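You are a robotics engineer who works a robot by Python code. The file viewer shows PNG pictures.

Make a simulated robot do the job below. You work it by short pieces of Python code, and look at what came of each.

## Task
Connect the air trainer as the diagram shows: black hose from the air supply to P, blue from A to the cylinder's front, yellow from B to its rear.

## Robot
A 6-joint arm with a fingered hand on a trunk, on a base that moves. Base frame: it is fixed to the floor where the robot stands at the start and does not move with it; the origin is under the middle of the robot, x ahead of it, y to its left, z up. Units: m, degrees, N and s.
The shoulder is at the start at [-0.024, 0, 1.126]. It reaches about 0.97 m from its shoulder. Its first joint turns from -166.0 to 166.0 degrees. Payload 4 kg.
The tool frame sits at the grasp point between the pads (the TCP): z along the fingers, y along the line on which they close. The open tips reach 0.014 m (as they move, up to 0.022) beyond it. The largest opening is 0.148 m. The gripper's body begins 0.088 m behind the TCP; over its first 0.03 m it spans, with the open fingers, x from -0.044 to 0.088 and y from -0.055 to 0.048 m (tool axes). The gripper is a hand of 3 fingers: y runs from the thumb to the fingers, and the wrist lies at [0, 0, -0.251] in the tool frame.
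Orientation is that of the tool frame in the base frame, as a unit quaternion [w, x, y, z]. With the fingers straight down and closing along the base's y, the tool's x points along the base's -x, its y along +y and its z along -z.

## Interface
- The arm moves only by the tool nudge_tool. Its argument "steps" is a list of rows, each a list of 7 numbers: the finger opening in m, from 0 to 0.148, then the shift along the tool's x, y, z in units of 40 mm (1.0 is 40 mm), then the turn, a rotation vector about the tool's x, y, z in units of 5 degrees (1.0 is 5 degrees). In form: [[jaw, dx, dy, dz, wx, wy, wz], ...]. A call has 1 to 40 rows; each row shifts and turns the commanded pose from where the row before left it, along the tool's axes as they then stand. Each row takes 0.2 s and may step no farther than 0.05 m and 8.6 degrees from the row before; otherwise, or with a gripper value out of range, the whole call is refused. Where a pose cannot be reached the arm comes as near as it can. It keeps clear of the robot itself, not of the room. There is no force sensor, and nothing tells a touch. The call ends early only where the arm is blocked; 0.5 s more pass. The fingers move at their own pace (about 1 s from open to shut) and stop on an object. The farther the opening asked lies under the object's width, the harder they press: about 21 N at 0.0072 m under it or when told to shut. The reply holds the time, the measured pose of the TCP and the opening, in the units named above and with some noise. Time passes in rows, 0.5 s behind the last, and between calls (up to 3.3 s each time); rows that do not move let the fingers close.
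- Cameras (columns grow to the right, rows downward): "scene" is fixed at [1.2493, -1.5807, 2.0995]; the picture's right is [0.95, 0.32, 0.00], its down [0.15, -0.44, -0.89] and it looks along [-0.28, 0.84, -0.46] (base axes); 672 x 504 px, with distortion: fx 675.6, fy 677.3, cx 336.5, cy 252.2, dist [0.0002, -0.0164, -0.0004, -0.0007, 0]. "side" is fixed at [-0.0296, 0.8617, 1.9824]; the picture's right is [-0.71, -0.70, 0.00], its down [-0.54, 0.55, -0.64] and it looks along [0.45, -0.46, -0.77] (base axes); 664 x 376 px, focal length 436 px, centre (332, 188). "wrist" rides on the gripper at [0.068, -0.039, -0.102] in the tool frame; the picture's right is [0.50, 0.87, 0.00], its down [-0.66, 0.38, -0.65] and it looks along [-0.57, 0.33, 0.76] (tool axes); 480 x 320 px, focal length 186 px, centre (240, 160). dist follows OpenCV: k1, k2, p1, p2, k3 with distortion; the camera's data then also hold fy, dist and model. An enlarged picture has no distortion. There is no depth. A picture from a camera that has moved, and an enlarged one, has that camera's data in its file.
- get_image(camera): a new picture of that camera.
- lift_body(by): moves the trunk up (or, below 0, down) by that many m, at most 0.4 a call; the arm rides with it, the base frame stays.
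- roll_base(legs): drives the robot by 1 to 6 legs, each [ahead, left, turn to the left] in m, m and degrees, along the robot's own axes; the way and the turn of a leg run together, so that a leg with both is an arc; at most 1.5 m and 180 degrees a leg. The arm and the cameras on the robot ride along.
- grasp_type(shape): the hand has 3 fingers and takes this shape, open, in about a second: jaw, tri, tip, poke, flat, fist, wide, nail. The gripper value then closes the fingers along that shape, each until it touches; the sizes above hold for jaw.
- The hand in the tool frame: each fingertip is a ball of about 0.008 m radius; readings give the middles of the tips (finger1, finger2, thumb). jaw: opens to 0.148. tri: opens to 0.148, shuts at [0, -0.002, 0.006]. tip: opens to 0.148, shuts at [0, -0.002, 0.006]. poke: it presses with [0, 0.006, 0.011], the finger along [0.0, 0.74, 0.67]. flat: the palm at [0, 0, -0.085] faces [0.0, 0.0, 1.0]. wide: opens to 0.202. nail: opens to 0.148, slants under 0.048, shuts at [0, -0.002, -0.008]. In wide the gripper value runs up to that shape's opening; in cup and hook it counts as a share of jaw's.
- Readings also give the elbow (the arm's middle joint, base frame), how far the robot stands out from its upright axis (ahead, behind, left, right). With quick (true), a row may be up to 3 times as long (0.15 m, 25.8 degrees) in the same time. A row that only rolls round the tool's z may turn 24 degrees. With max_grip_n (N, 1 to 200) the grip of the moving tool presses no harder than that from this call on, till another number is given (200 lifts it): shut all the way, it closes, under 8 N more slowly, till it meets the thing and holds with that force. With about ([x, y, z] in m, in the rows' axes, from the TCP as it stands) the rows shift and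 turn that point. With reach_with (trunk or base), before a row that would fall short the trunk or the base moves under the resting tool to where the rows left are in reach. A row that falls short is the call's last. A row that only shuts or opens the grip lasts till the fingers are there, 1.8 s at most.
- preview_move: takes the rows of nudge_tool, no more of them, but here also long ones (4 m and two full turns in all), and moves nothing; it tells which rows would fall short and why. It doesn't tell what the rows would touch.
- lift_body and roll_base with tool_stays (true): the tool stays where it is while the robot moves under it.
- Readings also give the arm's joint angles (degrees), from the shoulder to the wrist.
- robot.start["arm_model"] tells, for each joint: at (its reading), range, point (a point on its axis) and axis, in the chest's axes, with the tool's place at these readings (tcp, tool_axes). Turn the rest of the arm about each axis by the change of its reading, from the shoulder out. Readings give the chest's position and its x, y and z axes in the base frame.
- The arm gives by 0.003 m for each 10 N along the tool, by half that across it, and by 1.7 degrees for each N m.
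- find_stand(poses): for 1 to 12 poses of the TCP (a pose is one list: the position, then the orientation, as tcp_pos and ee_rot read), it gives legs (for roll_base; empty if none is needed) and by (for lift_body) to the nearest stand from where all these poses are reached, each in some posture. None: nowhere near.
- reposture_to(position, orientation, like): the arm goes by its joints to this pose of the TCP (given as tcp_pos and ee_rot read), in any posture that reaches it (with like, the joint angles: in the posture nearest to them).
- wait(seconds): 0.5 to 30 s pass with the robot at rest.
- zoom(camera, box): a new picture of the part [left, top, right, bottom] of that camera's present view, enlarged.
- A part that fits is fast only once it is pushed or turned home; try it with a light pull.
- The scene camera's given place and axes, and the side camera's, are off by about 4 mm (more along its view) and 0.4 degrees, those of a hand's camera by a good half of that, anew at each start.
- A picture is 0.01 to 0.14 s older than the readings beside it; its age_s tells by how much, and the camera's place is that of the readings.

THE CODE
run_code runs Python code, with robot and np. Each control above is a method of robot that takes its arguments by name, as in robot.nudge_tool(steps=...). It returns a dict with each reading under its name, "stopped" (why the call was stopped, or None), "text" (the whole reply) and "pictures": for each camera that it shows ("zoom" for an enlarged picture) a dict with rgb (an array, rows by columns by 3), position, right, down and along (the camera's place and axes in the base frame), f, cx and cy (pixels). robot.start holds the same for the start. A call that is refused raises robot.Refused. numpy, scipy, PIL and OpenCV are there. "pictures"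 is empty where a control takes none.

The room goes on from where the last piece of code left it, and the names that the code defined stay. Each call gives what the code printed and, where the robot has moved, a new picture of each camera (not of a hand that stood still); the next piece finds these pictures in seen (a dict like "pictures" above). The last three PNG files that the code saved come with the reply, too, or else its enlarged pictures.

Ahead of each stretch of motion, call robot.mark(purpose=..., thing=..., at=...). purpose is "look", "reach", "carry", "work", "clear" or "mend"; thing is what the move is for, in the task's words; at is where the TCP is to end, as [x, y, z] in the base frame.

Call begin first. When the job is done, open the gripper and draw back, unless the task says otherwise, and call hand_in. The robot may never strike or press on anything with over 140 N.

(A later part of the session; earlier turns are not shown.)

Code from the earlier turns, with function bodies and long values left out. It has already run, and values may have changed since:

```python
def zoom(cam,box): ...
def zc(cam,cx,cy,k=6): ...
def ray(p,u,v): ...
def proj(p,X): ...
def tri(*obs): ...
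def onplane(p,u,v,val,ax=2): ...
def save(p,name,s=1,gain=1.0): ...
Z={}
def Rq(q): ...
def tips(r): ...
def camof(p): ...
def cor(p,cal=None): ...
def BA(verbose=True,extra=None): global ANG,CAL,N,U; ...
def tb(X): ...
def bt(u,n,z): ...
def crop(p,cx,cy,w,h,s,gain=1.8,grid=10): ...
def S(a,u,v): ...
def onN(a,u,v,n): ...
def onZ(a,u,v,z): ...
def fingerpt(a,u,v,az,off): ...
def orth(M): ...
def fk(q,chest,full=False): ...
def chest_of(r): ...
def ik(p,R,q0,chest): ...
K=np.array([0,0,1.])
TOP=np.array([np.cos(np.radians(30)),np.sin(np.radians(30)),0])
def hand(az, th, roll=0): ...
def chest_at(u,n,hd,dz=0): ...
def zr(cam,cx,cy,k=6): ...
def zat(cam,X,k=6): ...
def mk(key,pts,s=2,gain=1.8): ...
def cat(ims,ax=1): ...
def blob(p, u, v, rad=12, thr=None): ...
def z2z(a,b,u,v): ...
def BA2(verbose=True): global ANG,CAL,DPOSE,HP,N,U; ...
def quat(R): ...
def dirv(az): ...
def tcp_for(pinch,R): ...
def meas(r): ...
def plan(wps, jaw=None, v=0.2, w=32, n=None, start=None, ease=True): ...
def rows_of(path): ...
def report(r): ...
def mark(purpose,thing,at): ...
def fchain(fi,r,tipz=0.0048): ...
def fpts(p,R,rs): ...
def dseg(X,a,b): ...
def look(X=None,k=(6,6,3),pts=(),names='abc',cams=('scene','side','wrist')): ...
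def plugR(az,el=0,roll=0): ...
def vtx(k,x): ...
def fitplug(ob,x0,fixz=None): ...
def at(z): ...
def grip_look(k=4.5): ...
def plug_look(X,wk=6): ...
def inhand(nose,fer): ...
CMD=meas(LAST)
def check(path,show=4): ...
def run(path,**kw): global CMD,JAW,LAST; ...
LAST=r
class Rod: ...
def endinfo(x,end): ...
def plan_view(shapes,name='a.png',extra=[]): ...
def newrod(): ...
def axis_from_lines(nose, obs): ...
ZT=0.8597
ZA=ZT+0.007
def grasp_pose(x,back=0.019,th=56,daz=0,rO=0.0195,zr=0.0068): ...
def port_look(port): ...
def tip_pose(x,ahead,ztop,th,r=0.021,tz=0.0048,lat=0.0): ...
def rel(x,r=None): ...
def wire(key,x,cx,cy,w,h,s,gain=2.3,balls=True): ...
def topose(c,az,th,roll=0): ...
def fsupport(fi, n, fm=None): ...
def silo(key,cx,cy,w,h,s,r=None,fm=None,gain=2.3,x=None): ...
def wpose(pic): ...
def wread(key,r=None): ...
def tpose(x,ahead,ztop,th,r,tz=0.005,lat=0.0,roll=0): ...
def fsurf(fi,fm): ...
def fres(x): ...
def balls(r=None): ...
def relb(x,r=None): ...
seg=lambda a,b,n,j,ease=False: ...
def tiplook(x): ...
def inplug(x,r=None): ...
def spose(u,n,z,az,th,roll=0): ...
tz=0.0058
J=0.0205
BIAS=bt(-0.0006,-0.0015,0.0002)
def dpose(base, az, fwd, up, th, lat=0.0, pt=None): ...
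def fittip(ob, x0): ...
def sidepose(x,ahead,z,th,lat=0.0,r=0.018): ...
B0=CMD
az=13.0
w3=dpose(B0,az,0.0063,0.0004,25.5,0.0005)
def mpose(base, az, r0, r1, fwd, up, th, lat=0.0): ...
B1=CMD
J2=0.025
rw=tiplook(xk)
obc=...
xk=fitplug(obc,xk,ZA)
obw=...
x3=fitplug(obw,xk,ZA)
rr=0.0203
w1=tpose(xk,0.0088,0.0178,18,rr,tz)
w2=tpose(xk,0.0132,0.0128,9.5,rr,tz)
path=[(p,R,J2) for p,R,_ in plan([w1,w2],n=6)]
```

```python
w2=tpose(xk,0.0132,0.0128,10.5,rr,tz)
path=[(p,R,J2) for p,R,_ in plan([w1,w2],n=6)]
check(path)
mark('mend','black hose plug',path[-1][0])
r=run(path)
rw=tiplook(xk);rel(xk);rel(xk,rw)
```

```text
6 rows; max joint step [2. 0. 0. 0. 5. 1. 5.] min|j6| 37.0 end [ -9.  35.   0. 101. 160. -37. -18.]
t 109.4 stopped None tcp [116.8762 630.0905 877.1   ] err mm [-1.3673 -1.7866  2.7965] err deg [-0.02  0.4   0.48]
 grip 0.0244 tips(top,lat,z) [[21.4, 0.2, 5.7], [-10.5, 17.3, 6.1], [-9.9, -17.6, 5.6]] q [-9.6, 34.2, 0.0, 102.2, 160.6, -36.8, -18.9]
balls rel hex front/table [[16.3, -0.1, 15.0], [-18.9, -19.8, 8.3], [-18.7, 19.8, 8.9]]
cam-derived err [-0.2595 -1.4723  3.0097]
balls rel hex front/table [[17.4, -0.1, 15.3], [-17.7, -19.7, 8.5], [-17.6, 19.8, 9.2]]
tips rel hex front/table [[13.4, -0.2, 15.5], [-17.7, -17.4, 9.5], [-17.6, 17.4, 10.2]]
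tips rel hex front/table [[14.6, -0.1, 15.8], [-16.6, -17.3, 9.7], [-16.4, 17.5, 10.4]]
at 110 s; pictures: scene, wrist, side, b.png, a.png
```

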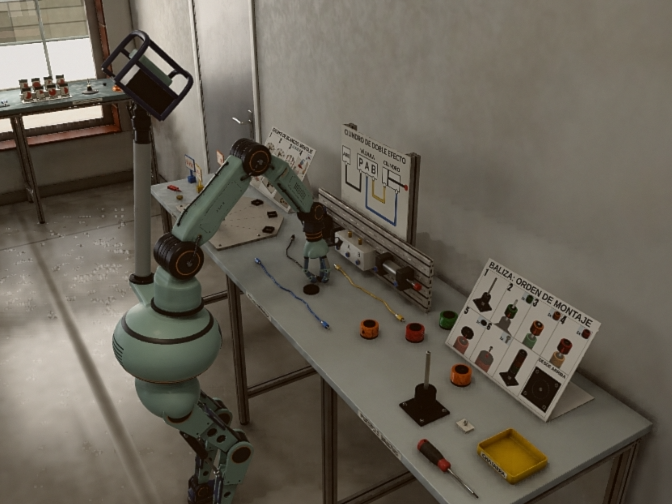

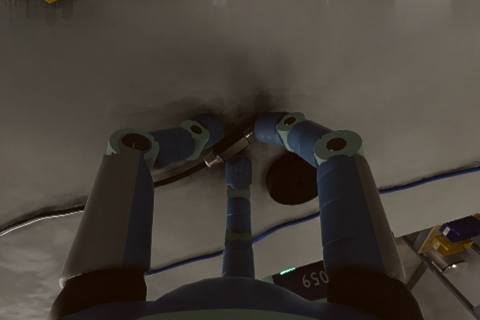

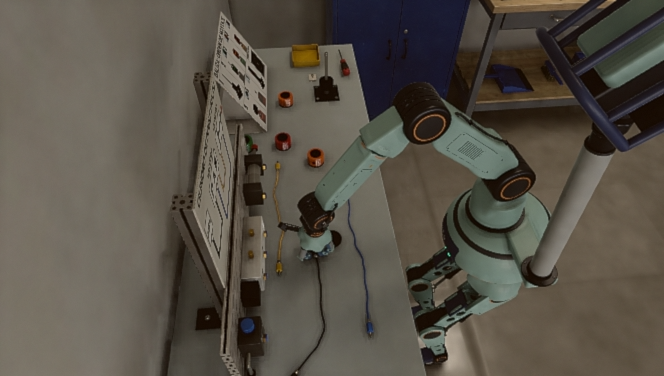

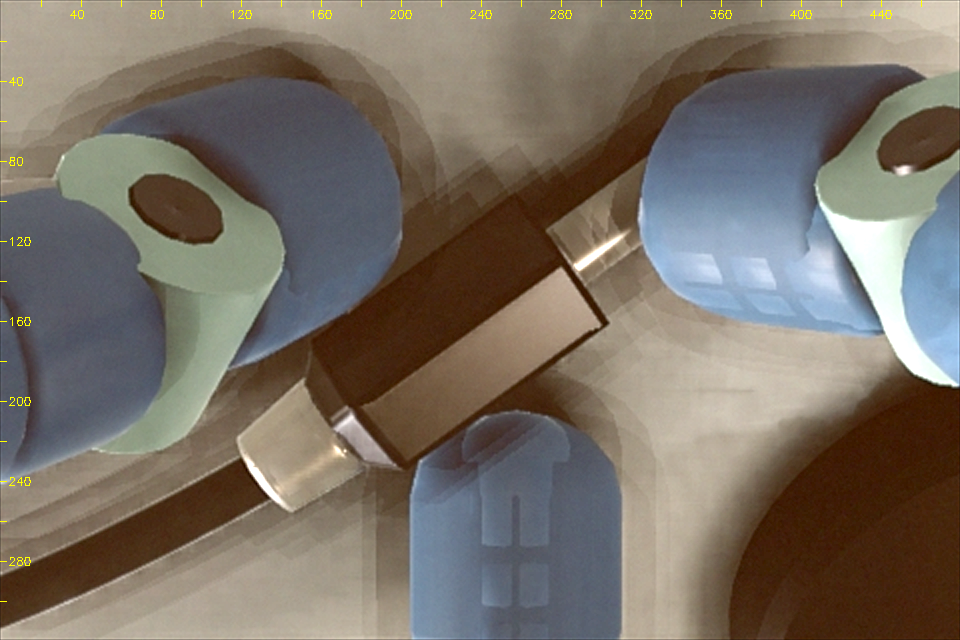

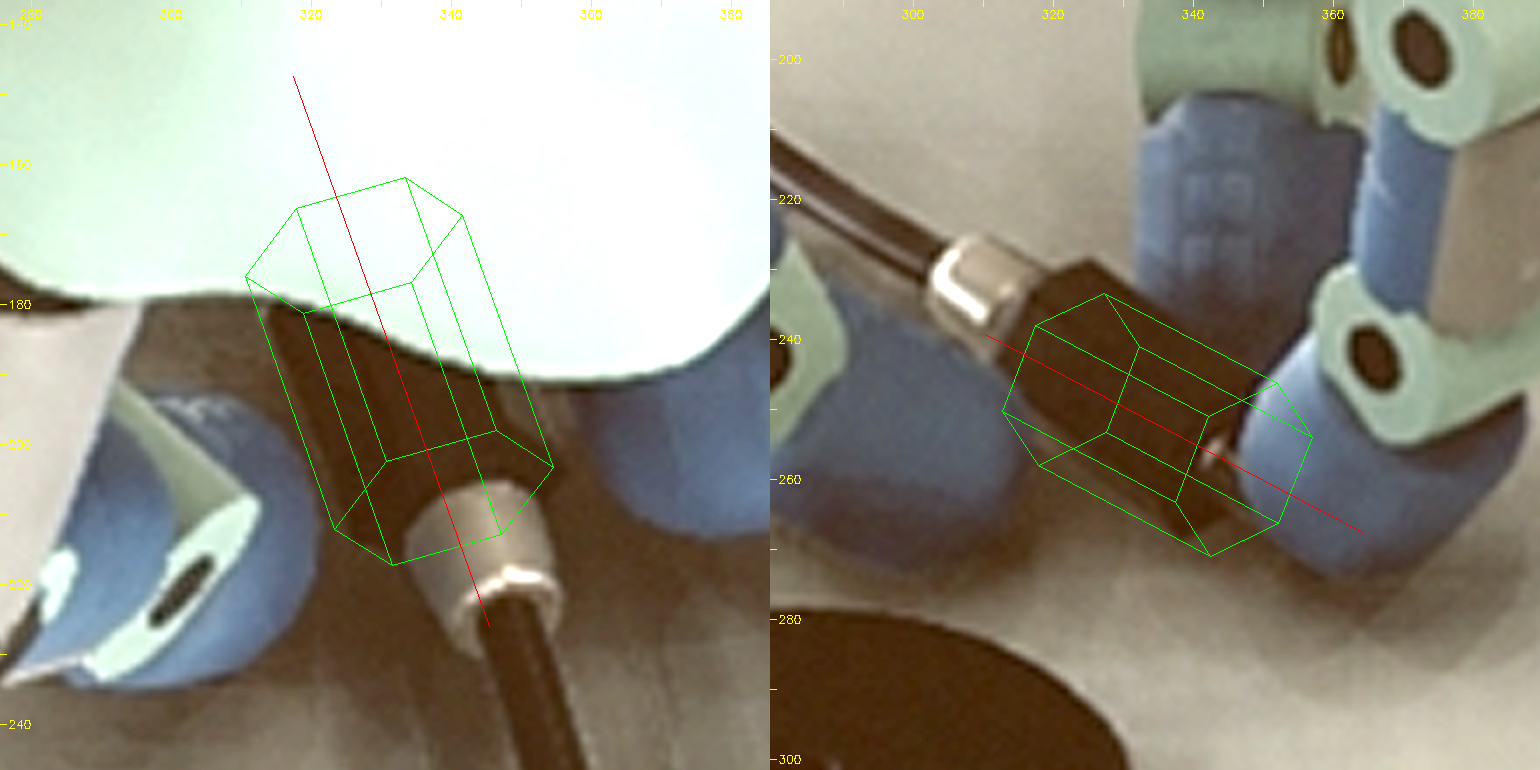

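```python
obw=[('k_w',vtx(0,0),255,96),('k_w',vtx(1,0),279,132),('k_w',vtx(2,0),303,161),('k_w',vtx(0,-0.022),155,170),('k_w',vtx(1,-0.022),173,202),('k_w',vtx(2,-0.022),201,233),('k_w',np.array([-0.033,0,0]),130,238)]
obc=[('k_c',vtx(1,-0.022),325,228.5),('k_c',vtx(2,-0.022),315,233.5),('k_c',vtx(4,0),340,268),('k_c',np.array([-0.033,0,0]),306,231),('k_s',np.array([-0.033,0,0]),350,224),('k_s',vtx(0,0),314,181.5)]
x2=fittip(obc,xk);x3=fittip(obw,xk);x4=fitplug(obw,x3)
def inplugt(x,r=None):
    print('tips in plug frame',((tips(r or LAST)-bt(*x[:3]))@plugR(x[3],x[4])*1000).round(1).tolist())
inplugt(x2);inplugt(x2,rw);inplugt(x3,rw);inplugt(x4,rw)
X=bt(*xk[:3])-dirv(xk[3])*0.01;uc=proj(cor(Z['k_c']),X)
save(silo('k_c',int(uc[0])-0,int(uc[1])-5,130,100,9,r=LAST,x=x2,gain=3),'a.png')
save(silo('k_w',240,160,480,320,3,r=rw,x=x4),'b.png')
```

```text
pivot [ 0.1215  0.6313 15.8071 -8.9807] rms 0.8
pivot [ 0.1228  0.6328 13.8387 -9.175 ] rms 1.49
fit [  0.1238   0.6325   0.8658  13.3017 -10.0636  -0.7437] rms 1.4
tips in plug frame [[14.6, -1.0, 11.0], [-16.1, -16.7, 0.1], [-14.3, 18.1, 1.0]]
tips in plug frame [[15.7, -1.0, 11.5], [-14.9, -16.7, 0.4], [-13.2, 18.1, 1.5]]
tips in plug frame [[14.0, -1.5, 11.3], [-16.0, -18.3, 0.2], [-15.4, 16.5, 1.1]]
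tips in plug frame [[14.0, -0.9, 12.4], [-15.7, -17.9, 0.9], [-15.5, 16.9, 1.7]]
at 110 s; pictures: a.png, b.png
```

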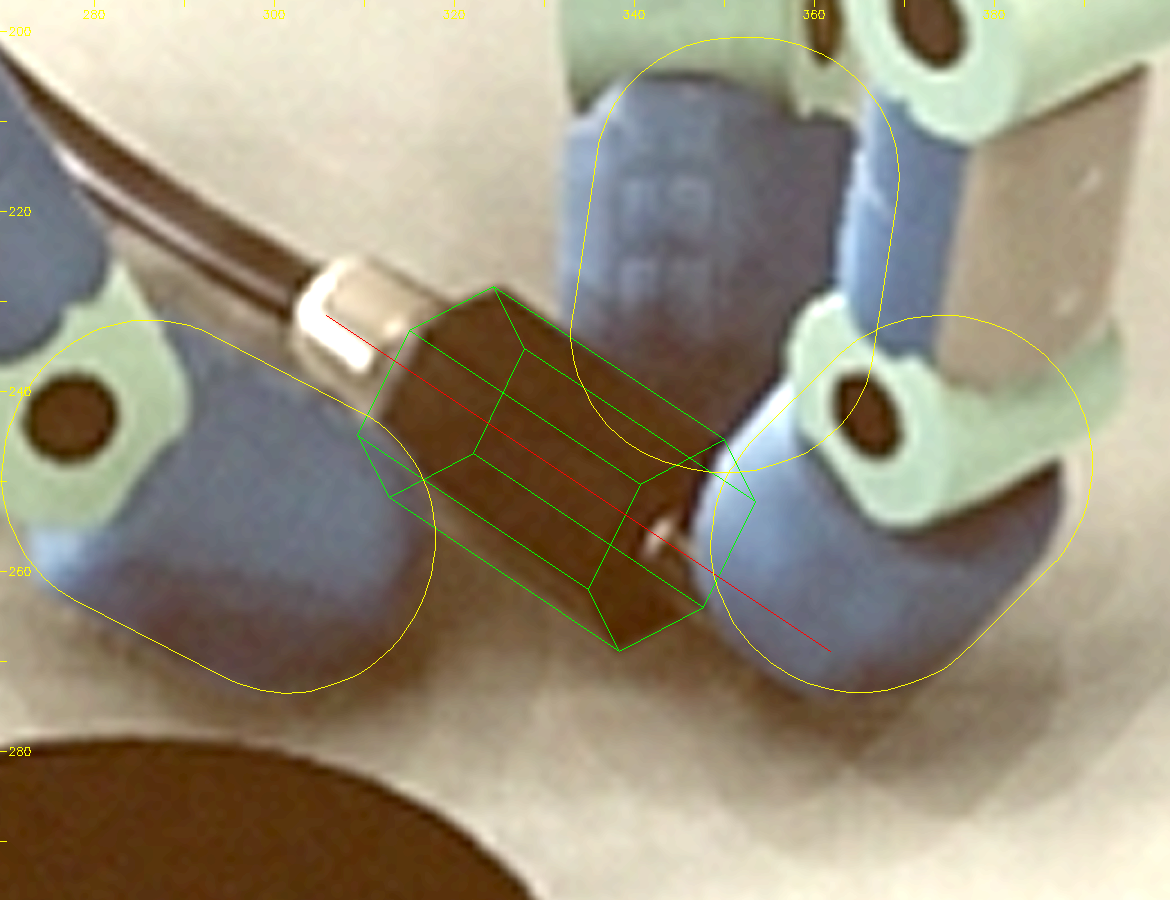

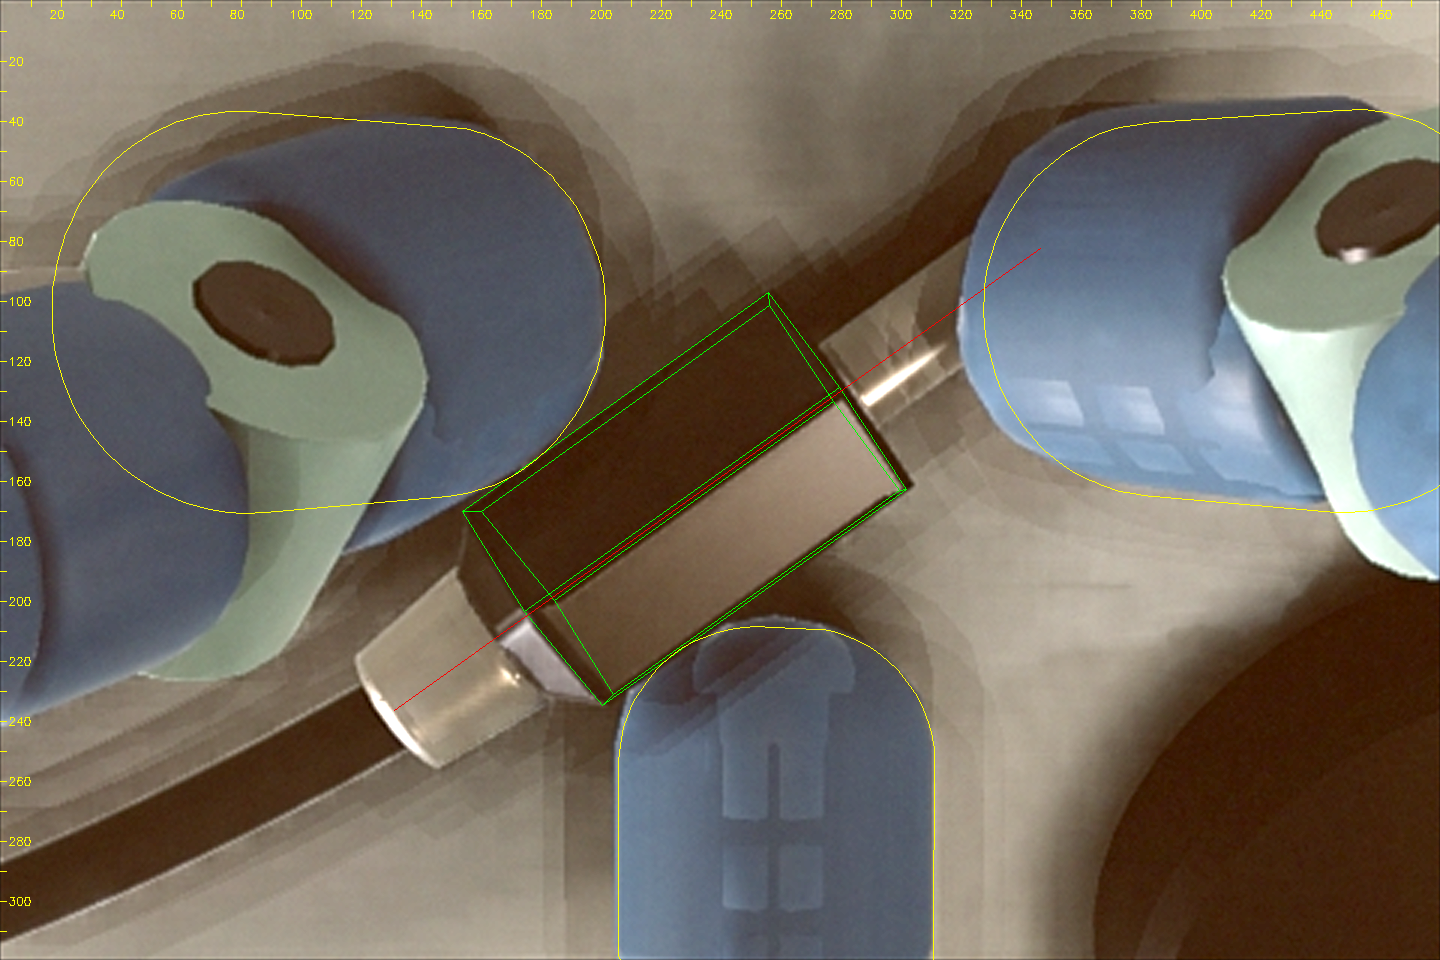

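```python
xk=np.array([0.1218,0.6316,ZA,14.0,0,0])
BIAS=bt(-0.0009,-0.0016,0.0002)
w1=sidepose(xk,-0.0180,0.0115,22,r=0.0203);w2=sidepose(xk,-0.0200,0.0105,36,r=0.0203);w3=sidepose(xk,-0.0202,0.0068,40,r=0.0203)
path=[(p,R,J2) for p,R,_ in plan([w1,w2,w3],v=0.03,w=30)]
check(path)
mark('mend','black hose plug',path[-1][0])
r=run(path)
rw=tiplook(xk);rel(xk);rel(xk,rw)
```

```text
7 rows; max joint step [3. 2. 0. 1. 9. 4. 9.] min|j6| 38.0 end [-23.  42.   0. 100. 125. -55.  22.]
t 111.2 stopped None tcp [105.1863 628.8119 880.9   ] err mm [-1.5913 -0.4182  3.3262] err deg [0.51 0.41 0.28]
 grip 0.0248 tips(top,lat,z) [[21.2, -0.8, 6.0], [-10.5, 17.3, 6.1], [-9.9, -17.6, 5.6]] q [-23.6, 41.1, 0.0, 100.7, 124.2, -54.5, 22.3]
balls rel hex front/table [[6.1, 2.1, 31.1], [-21.3, -18.2, 8.0], [-21.3, 21.4, 9.1]]
cam-derived err [-2.9437  0.3541  2.4778]
balls rel hex front/table [[5.0, 3.1, 30.3], [-22.4, -17.1, 7.1], [-22.4, 22.4, 8.3]]
tips rel hex front/table [[3.4, 2.1, 30.2], [-20.9, -15.8, 9.6], [-20.9, 19.0, 10.7]]
tips rel hex front/table [[2.2, 3.2, 29.3], [-22.0, -14.7, 8.8], [-22.0, 20.1, 9.9]]
at 111 s; pictures: scene, wrist, side, b.png, a.png
```

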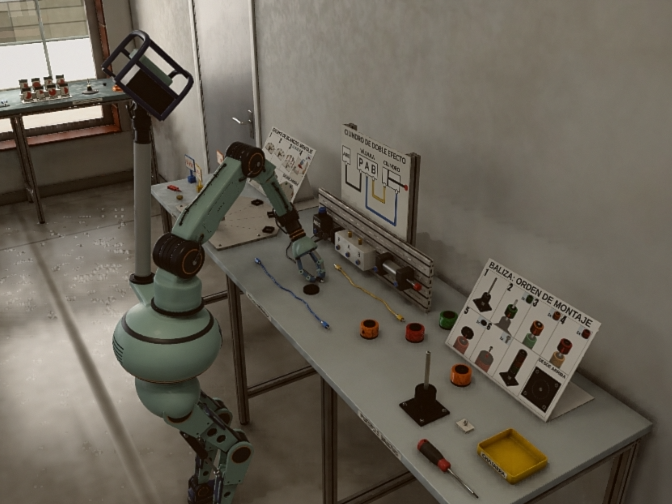

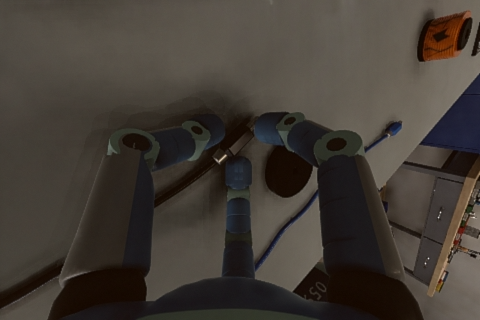

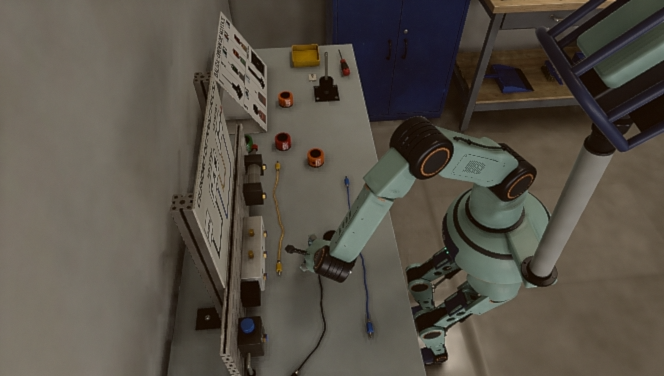

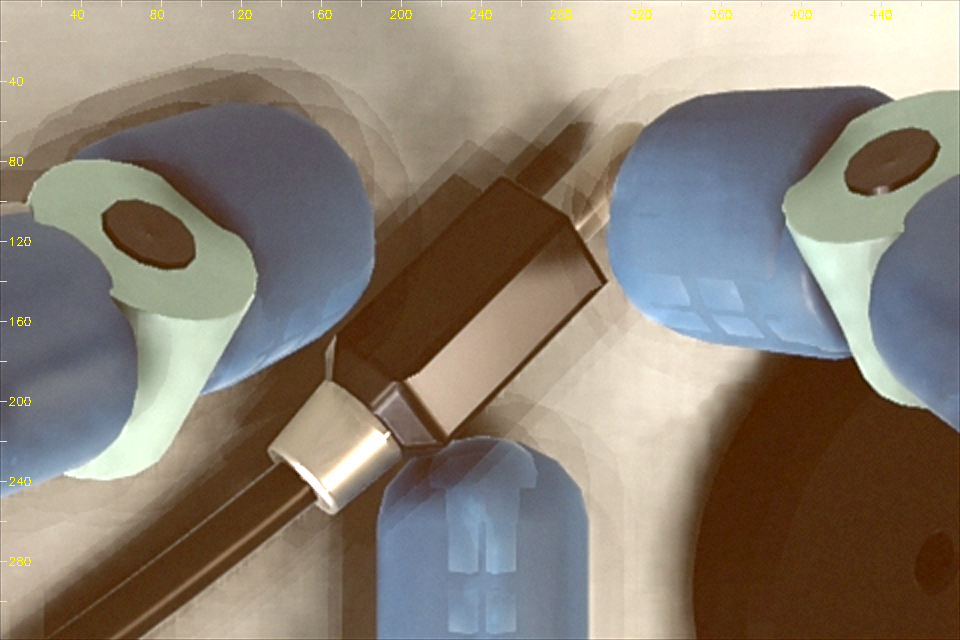

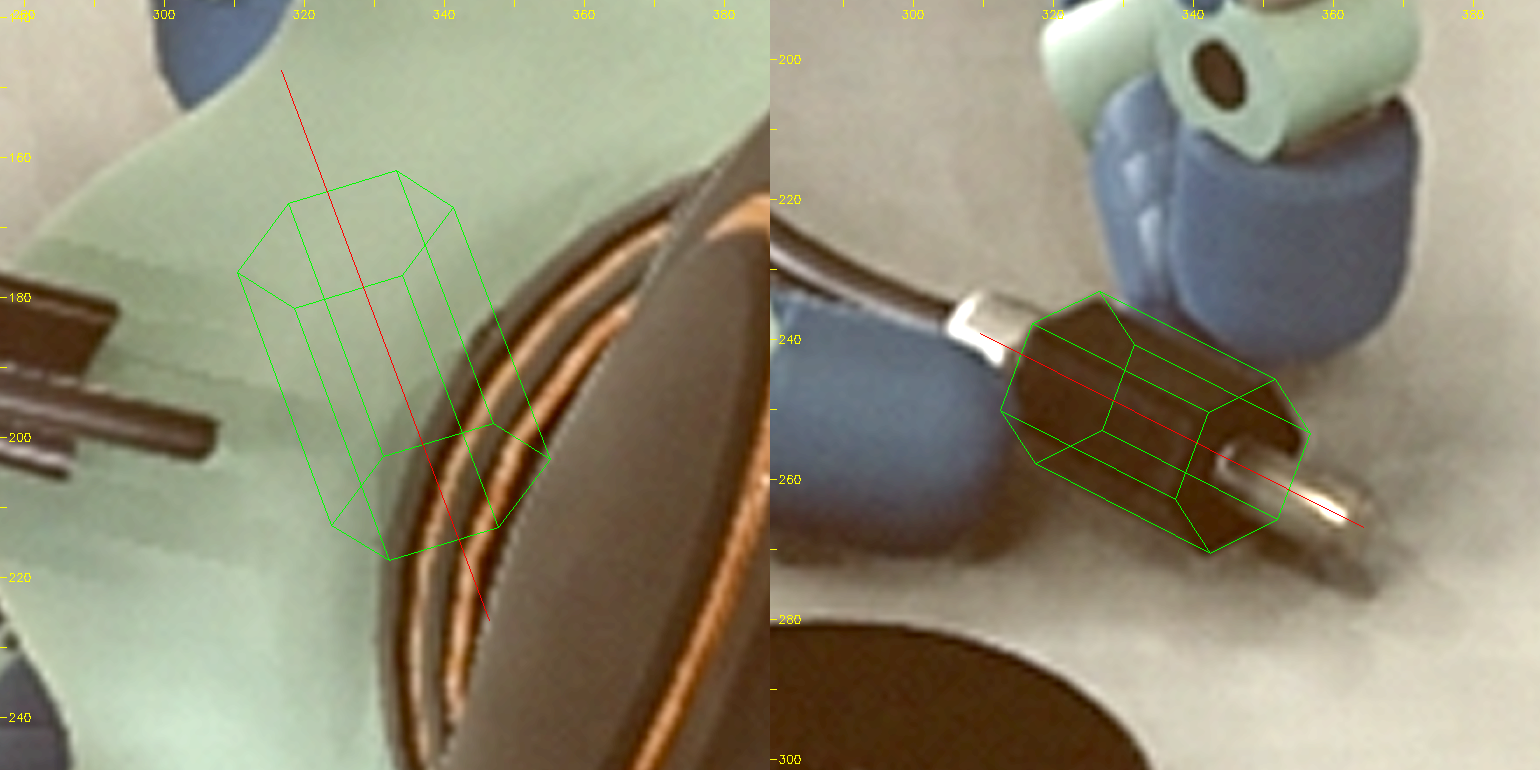

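```python
obw=[('k_w',vtx(0,0),251,88.5),('k_w',vtx(1,0),281,107),('k_w',vtx(2,0),303,140.5),('k_w',vtx(0,-0.022),168,167),('k_w',vtx(1,-0.022),199,188),('k_w',vtx(2,-0.022),224,221),('k_w',np.array([-0.033,0,0]),150,240)]
x3=fitplug(obw,xk,ZA);rel(x3,rw);x4=fitplug(obw,xk);inplugt(x4,rw)
obc=[('k_c',vtx(1,-0.022),325.5,233.3),('k_c',vtx(1,0),350.3,246),('k_c',vtx(0,0),355.5,253.3),('k_c',vtx(4,0),341.3,270),('k_c',np.array([0.015,0,0]),363.3,266.3)]
x2=fitplug(obc,xk,ZA);rel(x2);rel(x2,rw)
X=bt(*xk[:3])-dirv(xk[3])*0.01;uc=proj(cor(Z['k_c']),X)
save(silo('k_c',int(uc[0])-15,int(uc[1])-10,130,100,9,r=LAST,x=x2,gain=3),'a.png')
save(silo('k_w',240,160,480,320,3,r=rw,x=x3),'b.png')
```

```text
fit [ 0.1217  0.6323  0.8664 12.6401 -0.2865 -4.6044] rms 0.65
tips rel hex front/table [[2.1, 2.5, 29.3], [-21.7, -15.9, 8.8], [-22.5, 18.9, 9.9]]
fit [ 0.1218  0.632   0.8657 12.2505 -1.2481 -4.0392] rms 0.48
tips in plug frame [[1.5, 2.9, 23.3], [-21.8, -15.8, 2.3], [-22.8, 19.0, 3.4]]
fit [ 0.1213  0.6311  0.8667 14.4309  0.0578 -0.5732] rms 0.23
tips rel hex front/table [[4.0, 2.5, 30.2], [-20.3, -15.3, 9.6], [-20.1, 19.5, 10.7]]
tips rel hex front/table [[2.9, 3.5, 29.3], [-21.5, -14.2, 8.8], [-21.2, 20.6, 9.9]]
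at 111 s; pictures: a.png, b.png
```

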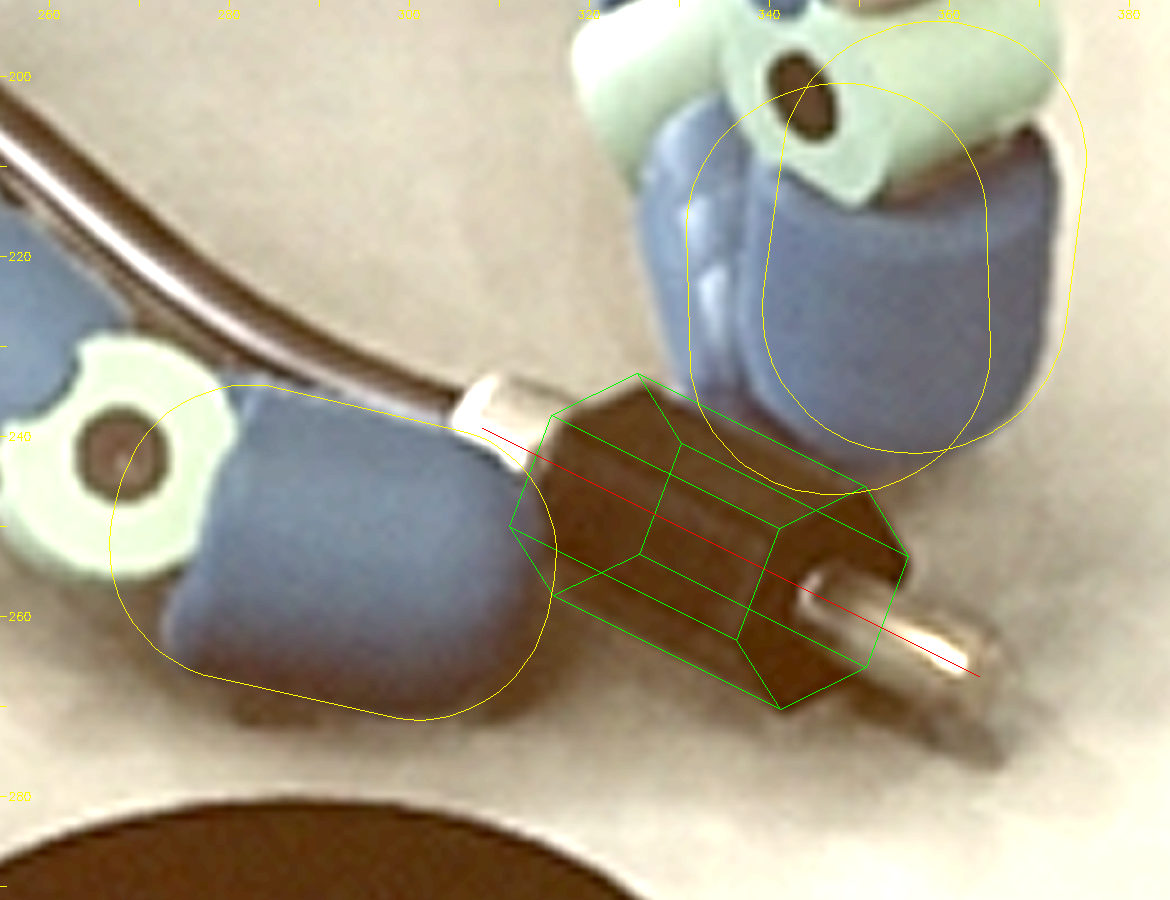

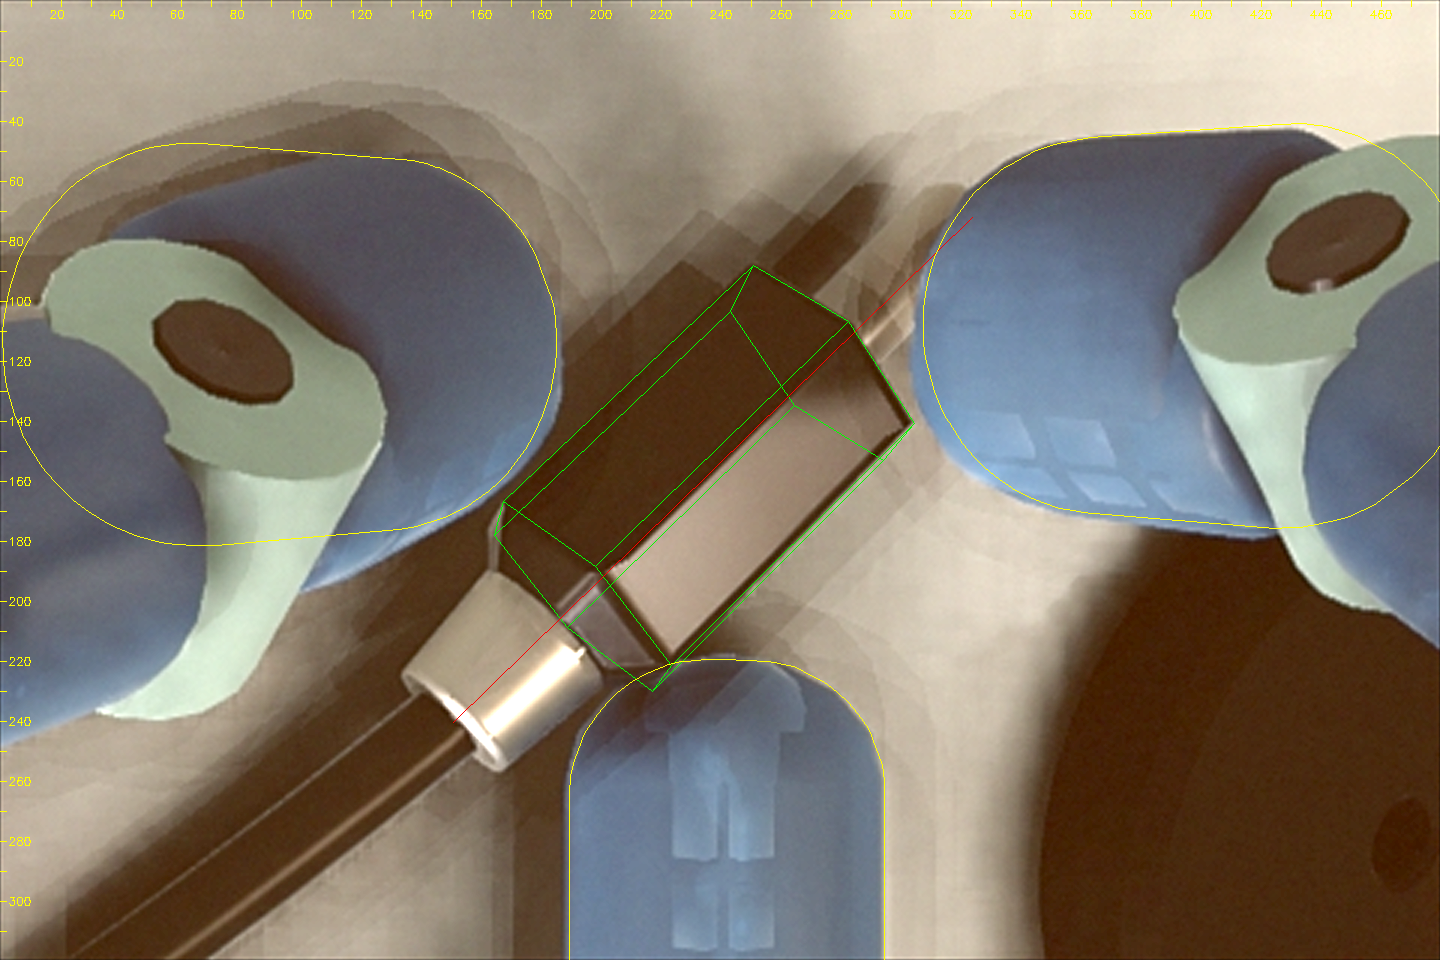

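```python
def spiv(base,az,fwd,up,th,lat=0.0,r=0.0203,roll=0):
    pt=-0.5*r*TOP+0.0062*K
    c=base[0]+base[1]@pt+dirv(az)*fwd+dirv(az+90)*lat+K*up;R=hand(az,th,roll)
    return c-R@pt,R
B0=CMD;az=13.5
w1=spiv(B0,az,0.0012,0.0012,37,-0.0010);w2=spiv(B0,az,0.0015,0.0005,36,-0.0010);w3=spiv(B0,az,0.0015,0.018,36,-0.0010)
path=seg(CMD,w1,1,J2)+seg(w1,w2,1,J2)+[(w2[0],w2[1],0.0)]*4+seg(w2,w3,3,0.0,True)
check(path)
mark('mend','black hose plug',path[-1][0])
r=run(path,max_grip_n=4)
X=tips(LAST).mean(0);plug_look(X,wk=4);rw=wread('k_w')
```

```text
9 rows; max joint step [2. 1. 0. 0. 3. 2. 3.] min|j6| 52.0 end [-22.  38.   0. 101. 129. -53.  16.]
t 113.7 stopped None tcp [108.7711 627.6334 894.8   ] err mm [-0.462  -1.1238 -0.4819] err deg [-0.24  0.19  0.09]
 grip 0.0109 tips(top,lat,z) [[6.0, -0.1, 4.6], [-6.8, 13.3, 4.9], [-5.8, -11.0, 5.3]] q [-21.9, 37.9, 0.0, 101.5, 128.7, -52.6, 16.7]
at 114 s; pictures: scene, wrist, side, a.png, b.png
```

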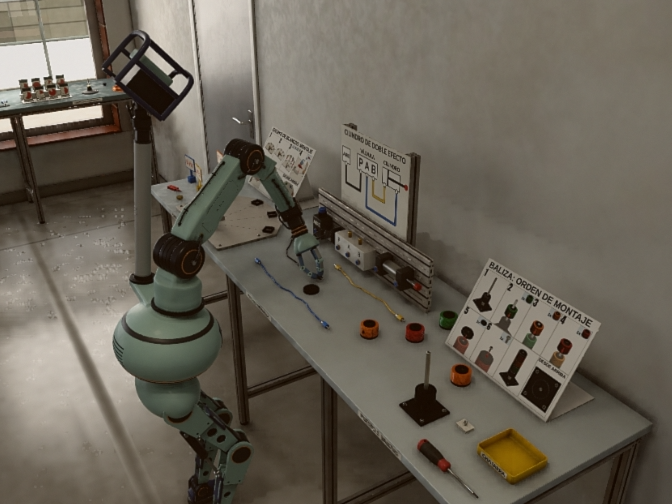

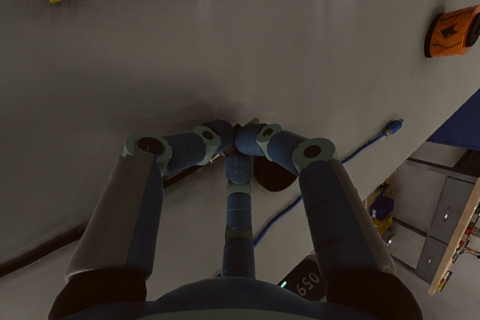

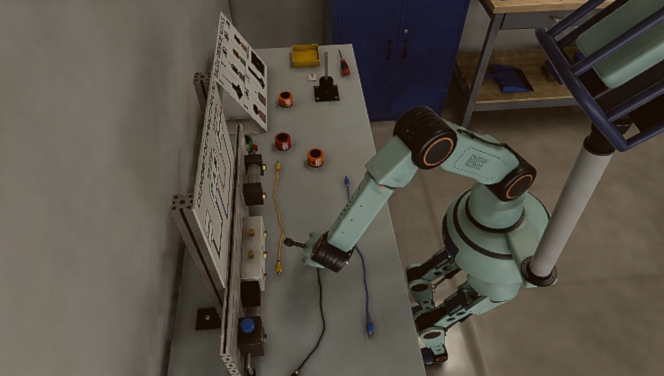

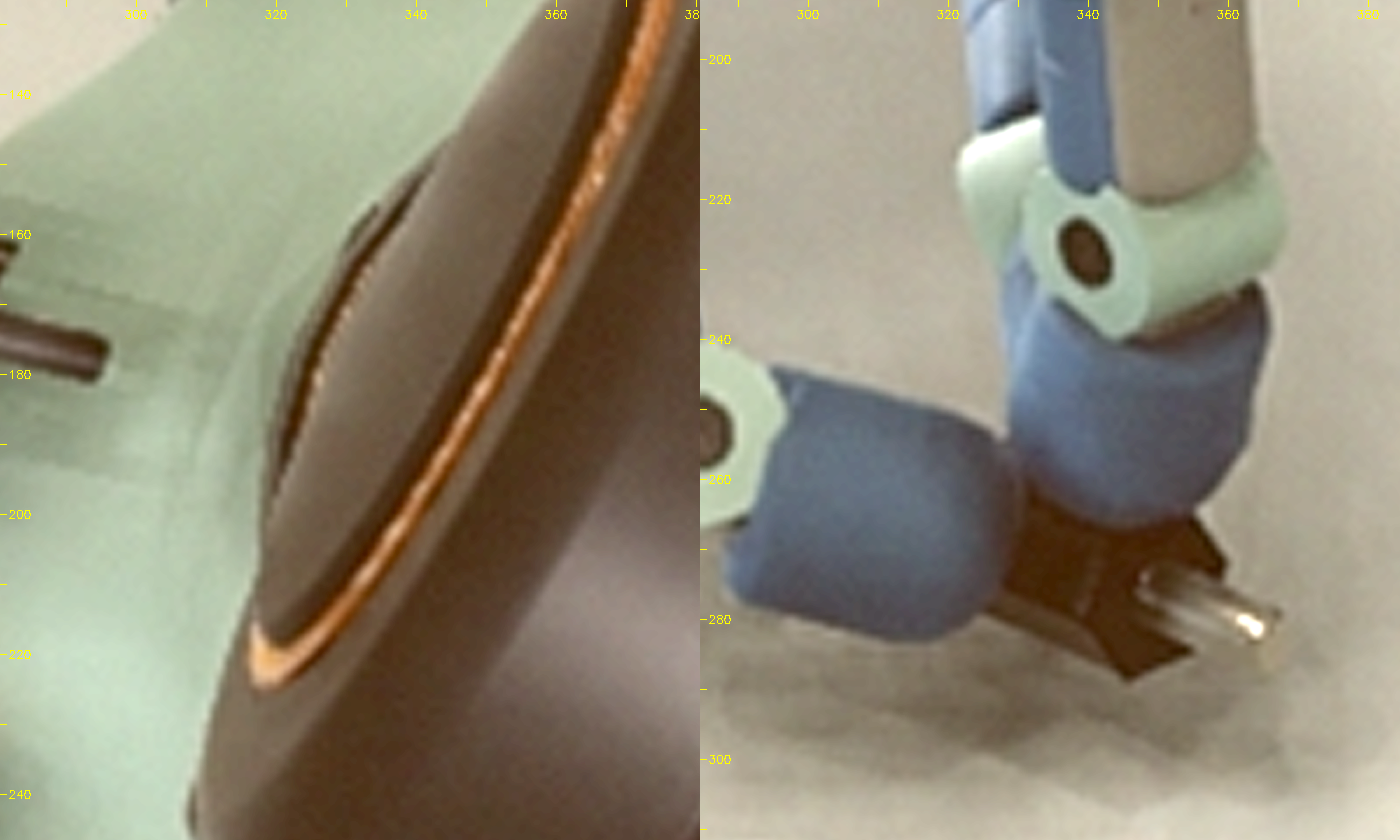

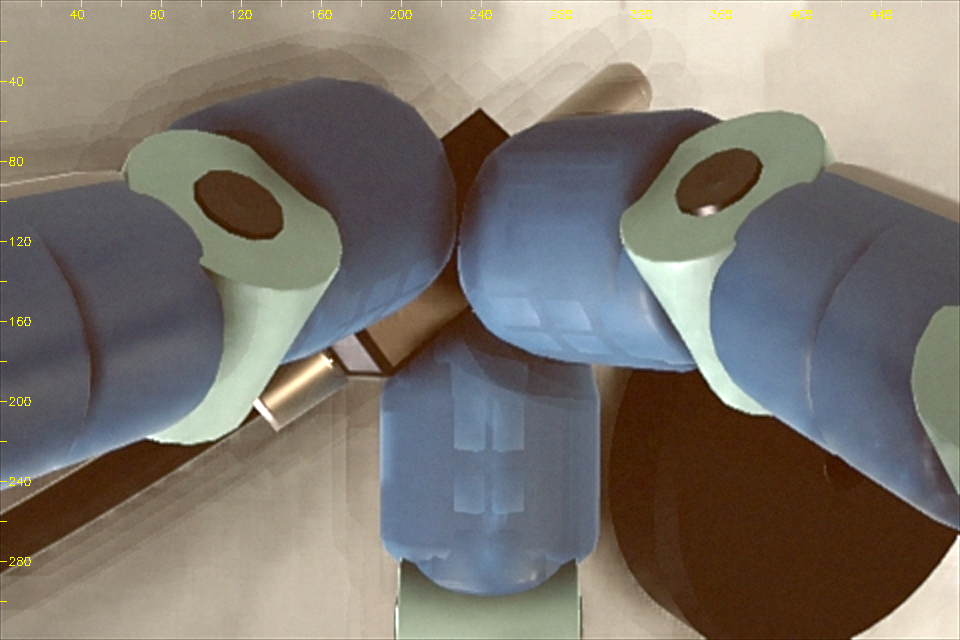

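```python
obw=[('k_w',vtx(0,0),239,54),('k_w',vtx(2,-0.022),194,187),('k_w',np.array([-0.033,0,0]),127,198),('k_w',np.array([0.012,0,0]),312,43)]
obc=[('k_c',vtx(3,0),339.5,279.5),('k_c',vtx(4,0),345.5,288.8),('k_c',vtx(0,0),360,272),('k_c',vtx(2,0),343,268),('k_c',np.array([0.012,0,0]),363,282)]
x2=fitplug(obw+obc,[0.122,0.632,0.88,13,0,0]);inplugt(x2,rw);inplugt(x2)
X=tips(LAST).mean(0);uc=proj(cor(Z['k_c']),X)
save(silo('k_c',int(uc[0]),int(uc[1])+5,130,100,9,r=LAST,x=x2,gain=3),'a.png')
save(silo('k_w',240,160,480,320,3,r=rw,x=x2),'b.png')
```

```text
fit [ 0.1241  0.6316  0.8781 14.2753  9.4454 -7.0726] rms 2.87
tips in plug frame [[-4.7, 0.8, 15.8], [-16.2, -12.5, 9.9], [-14.9, 11.7, 9.9]]
tips in plug frame [[-5.5, -0.0, 17.6], [-17.0, -13.3, 11.7], [-15.6, 10.9, 11.7]]
at 114 s; pictures: a.png, b.png
```

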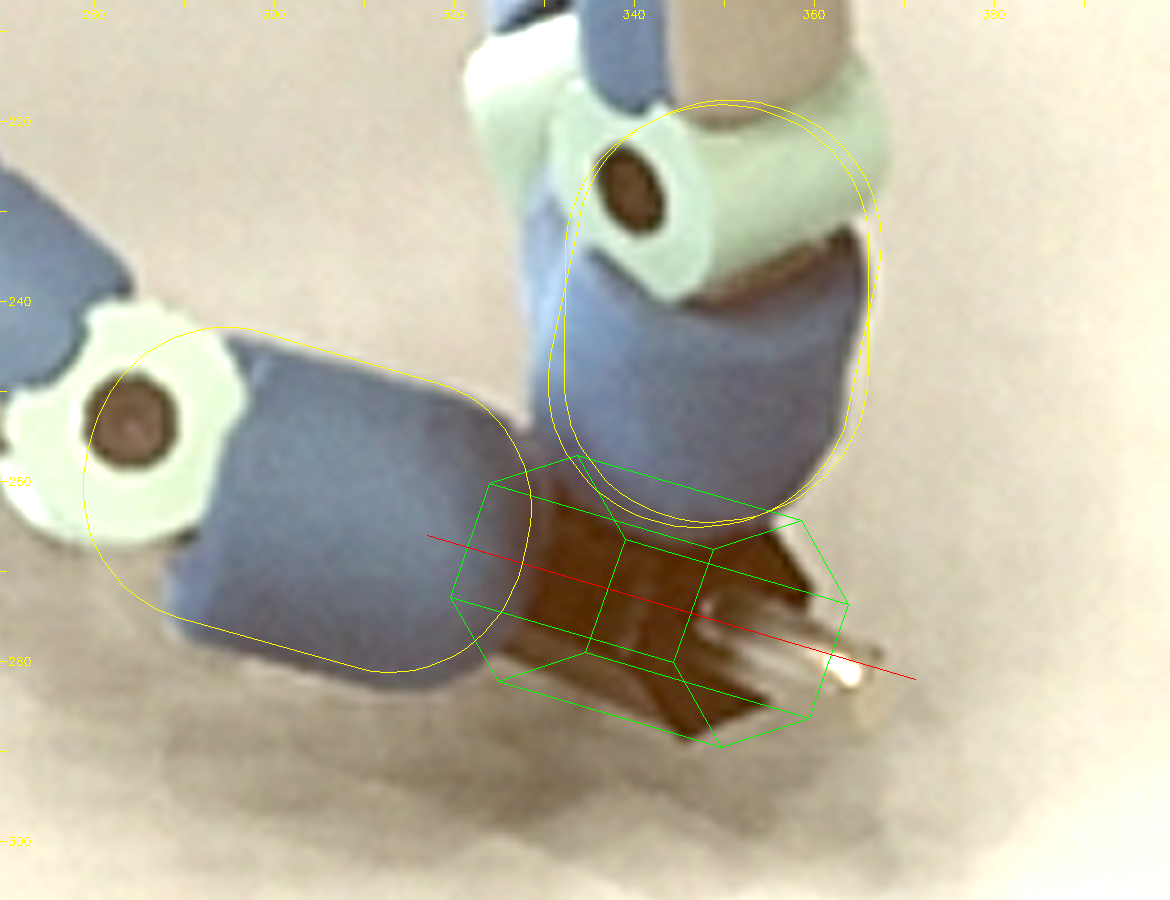

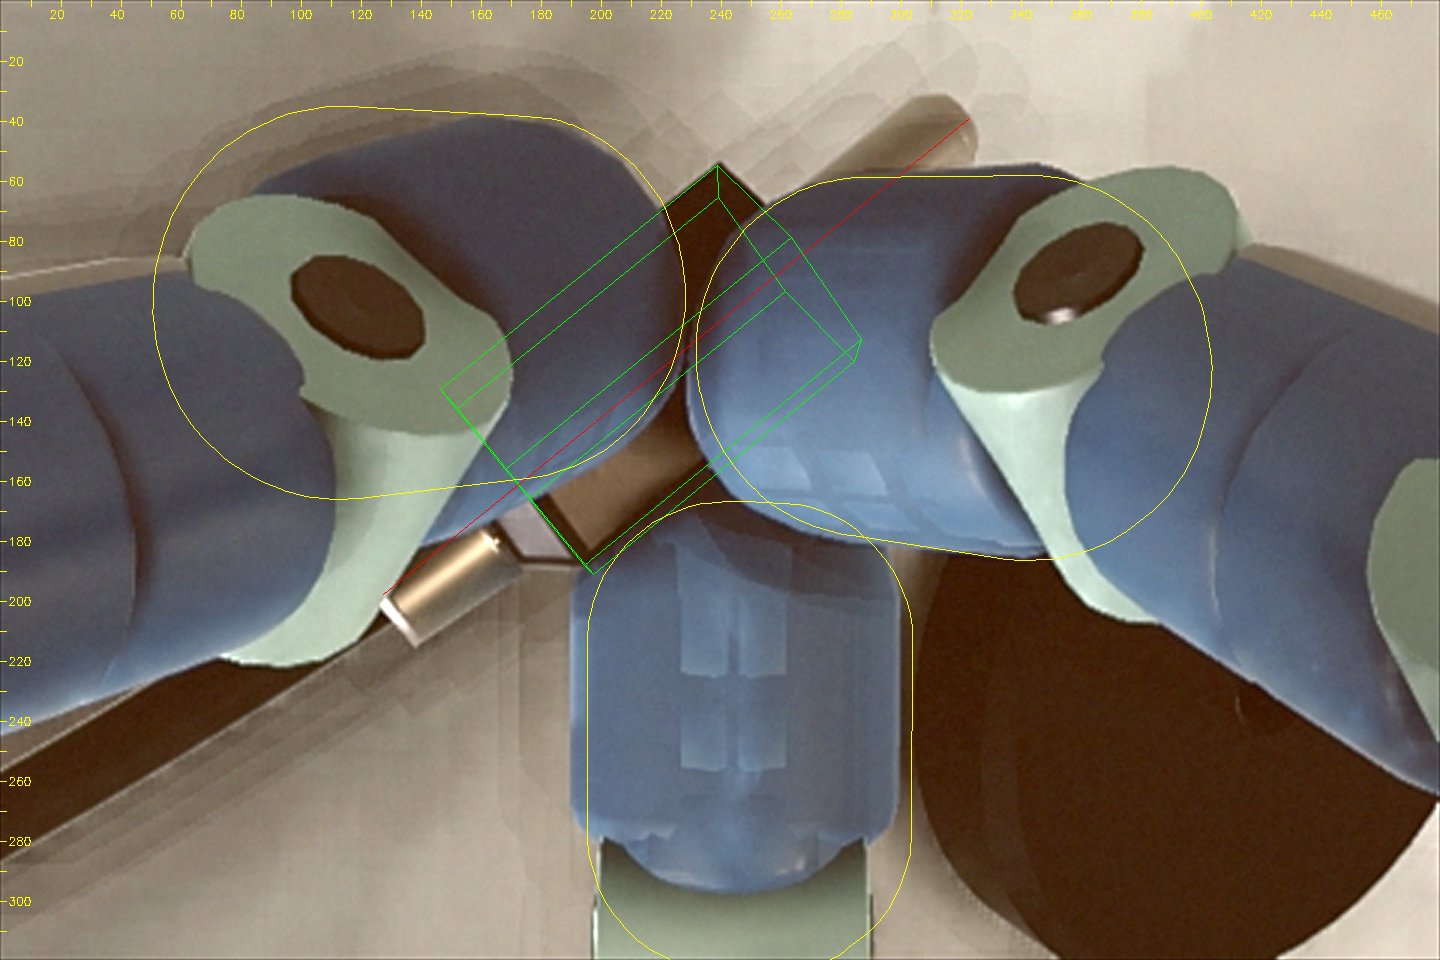

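```python
xs=fitplug(obc+[('k_c',vtx(4,-0.016),326,279.5)],[0.122,0.632,0.878,13,3,0],0.878);xw=fitplug(obw,[0.122,0.632,0.878,13,3,0],None)
p,R=meas(rw);print(tb(p-CMD[0])*1000)
# plug in the commanded tool frame
hf=bt(0.1232,0.6315,0.8778);el0=6
HF=CMD[1].T@(hf-CMD[0]-BIAS);PR=CMD[1].T@plugR(14,el0)
def for_plug(u,n,z,az,el):
    R=plugR(az,el)@PR.T;return bt(u,n,z)-R@HF-BIAS,R
w1=for_plug(0.075,0.655,0.888,48,4);w2=for_plug(0.025,0.705,0.910,82,0);w3=for_plug(0.016,0.734,0.9195,90,0)
path=plan([w1,w2,w3],v=0.11,w=36)
Q=check(path);print(Q[:,4:].round(0).tolist())
P=np.array([tb(a) for a in fpts(*w3,[0.006,0.015,0.013])]);print(P[P[:,1].argmax()])
```

```text
fit [ 0.1213  0.6299  0.878  13.5118  0.1991 -0.7815] rms 0.67
fit [ 0.1236  0.6329  0.8799 16.1311 11.4966 -6.0119] rms 0.97
[ 0.3188 -0.0786 -2.166 ]
13 rows; max joint step [ 1.  1.  0.  3.  9.  4. 14.] min|j6| 14.0 end [-17.  30.   0. 104. 133. -14. -61.]
[[128.0, -52.0, 16.0], [125.0, -49.0, 15.0], [120.0, -46.0, 13.0], [116.0, -42.0, 11.0], [112.0, -39.0, 9.0], [108.0, -35.0, 6.0], [106.0, -31.0, 1.0], [105.0, -27.0, -6.0], [108.0, -22.0, -15.0], [112.0, -19.0, -27.0], [119.0, -16.0, -41.0], [129.0, -14.0, -55.0], [133.0, -14.0, -61.0]]
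[0.0176 0.7415 0.9953]
at 114 s; pictures: none, as the robot has not moved
```

```python
mark('carry','black hose to P',w3[0])
r=run(path)
X=bt(0.016,0.742,0.9195);plug_look(X,wk=3.5);rw=wread('k_w')
```

```text
t 116.8 stopped None tcp [ 16.3166 719.552  939.    ] err mm [-1.2006 -2.5051  0.4973] err deg [-0.    0.57  0.18]
 grip 0.0103 tips(top,lat,z) [[6.0, -0.1, 4.6], [-5.4, 10.2, 5.4], [-5.6, -9.0, 4.1]] q [-16.4, 29.5, 0.0, 104.8, 133.8, -13.1, -61.5]
at 117 s; pictures: scene, wrist, side, a.png, b.png
```

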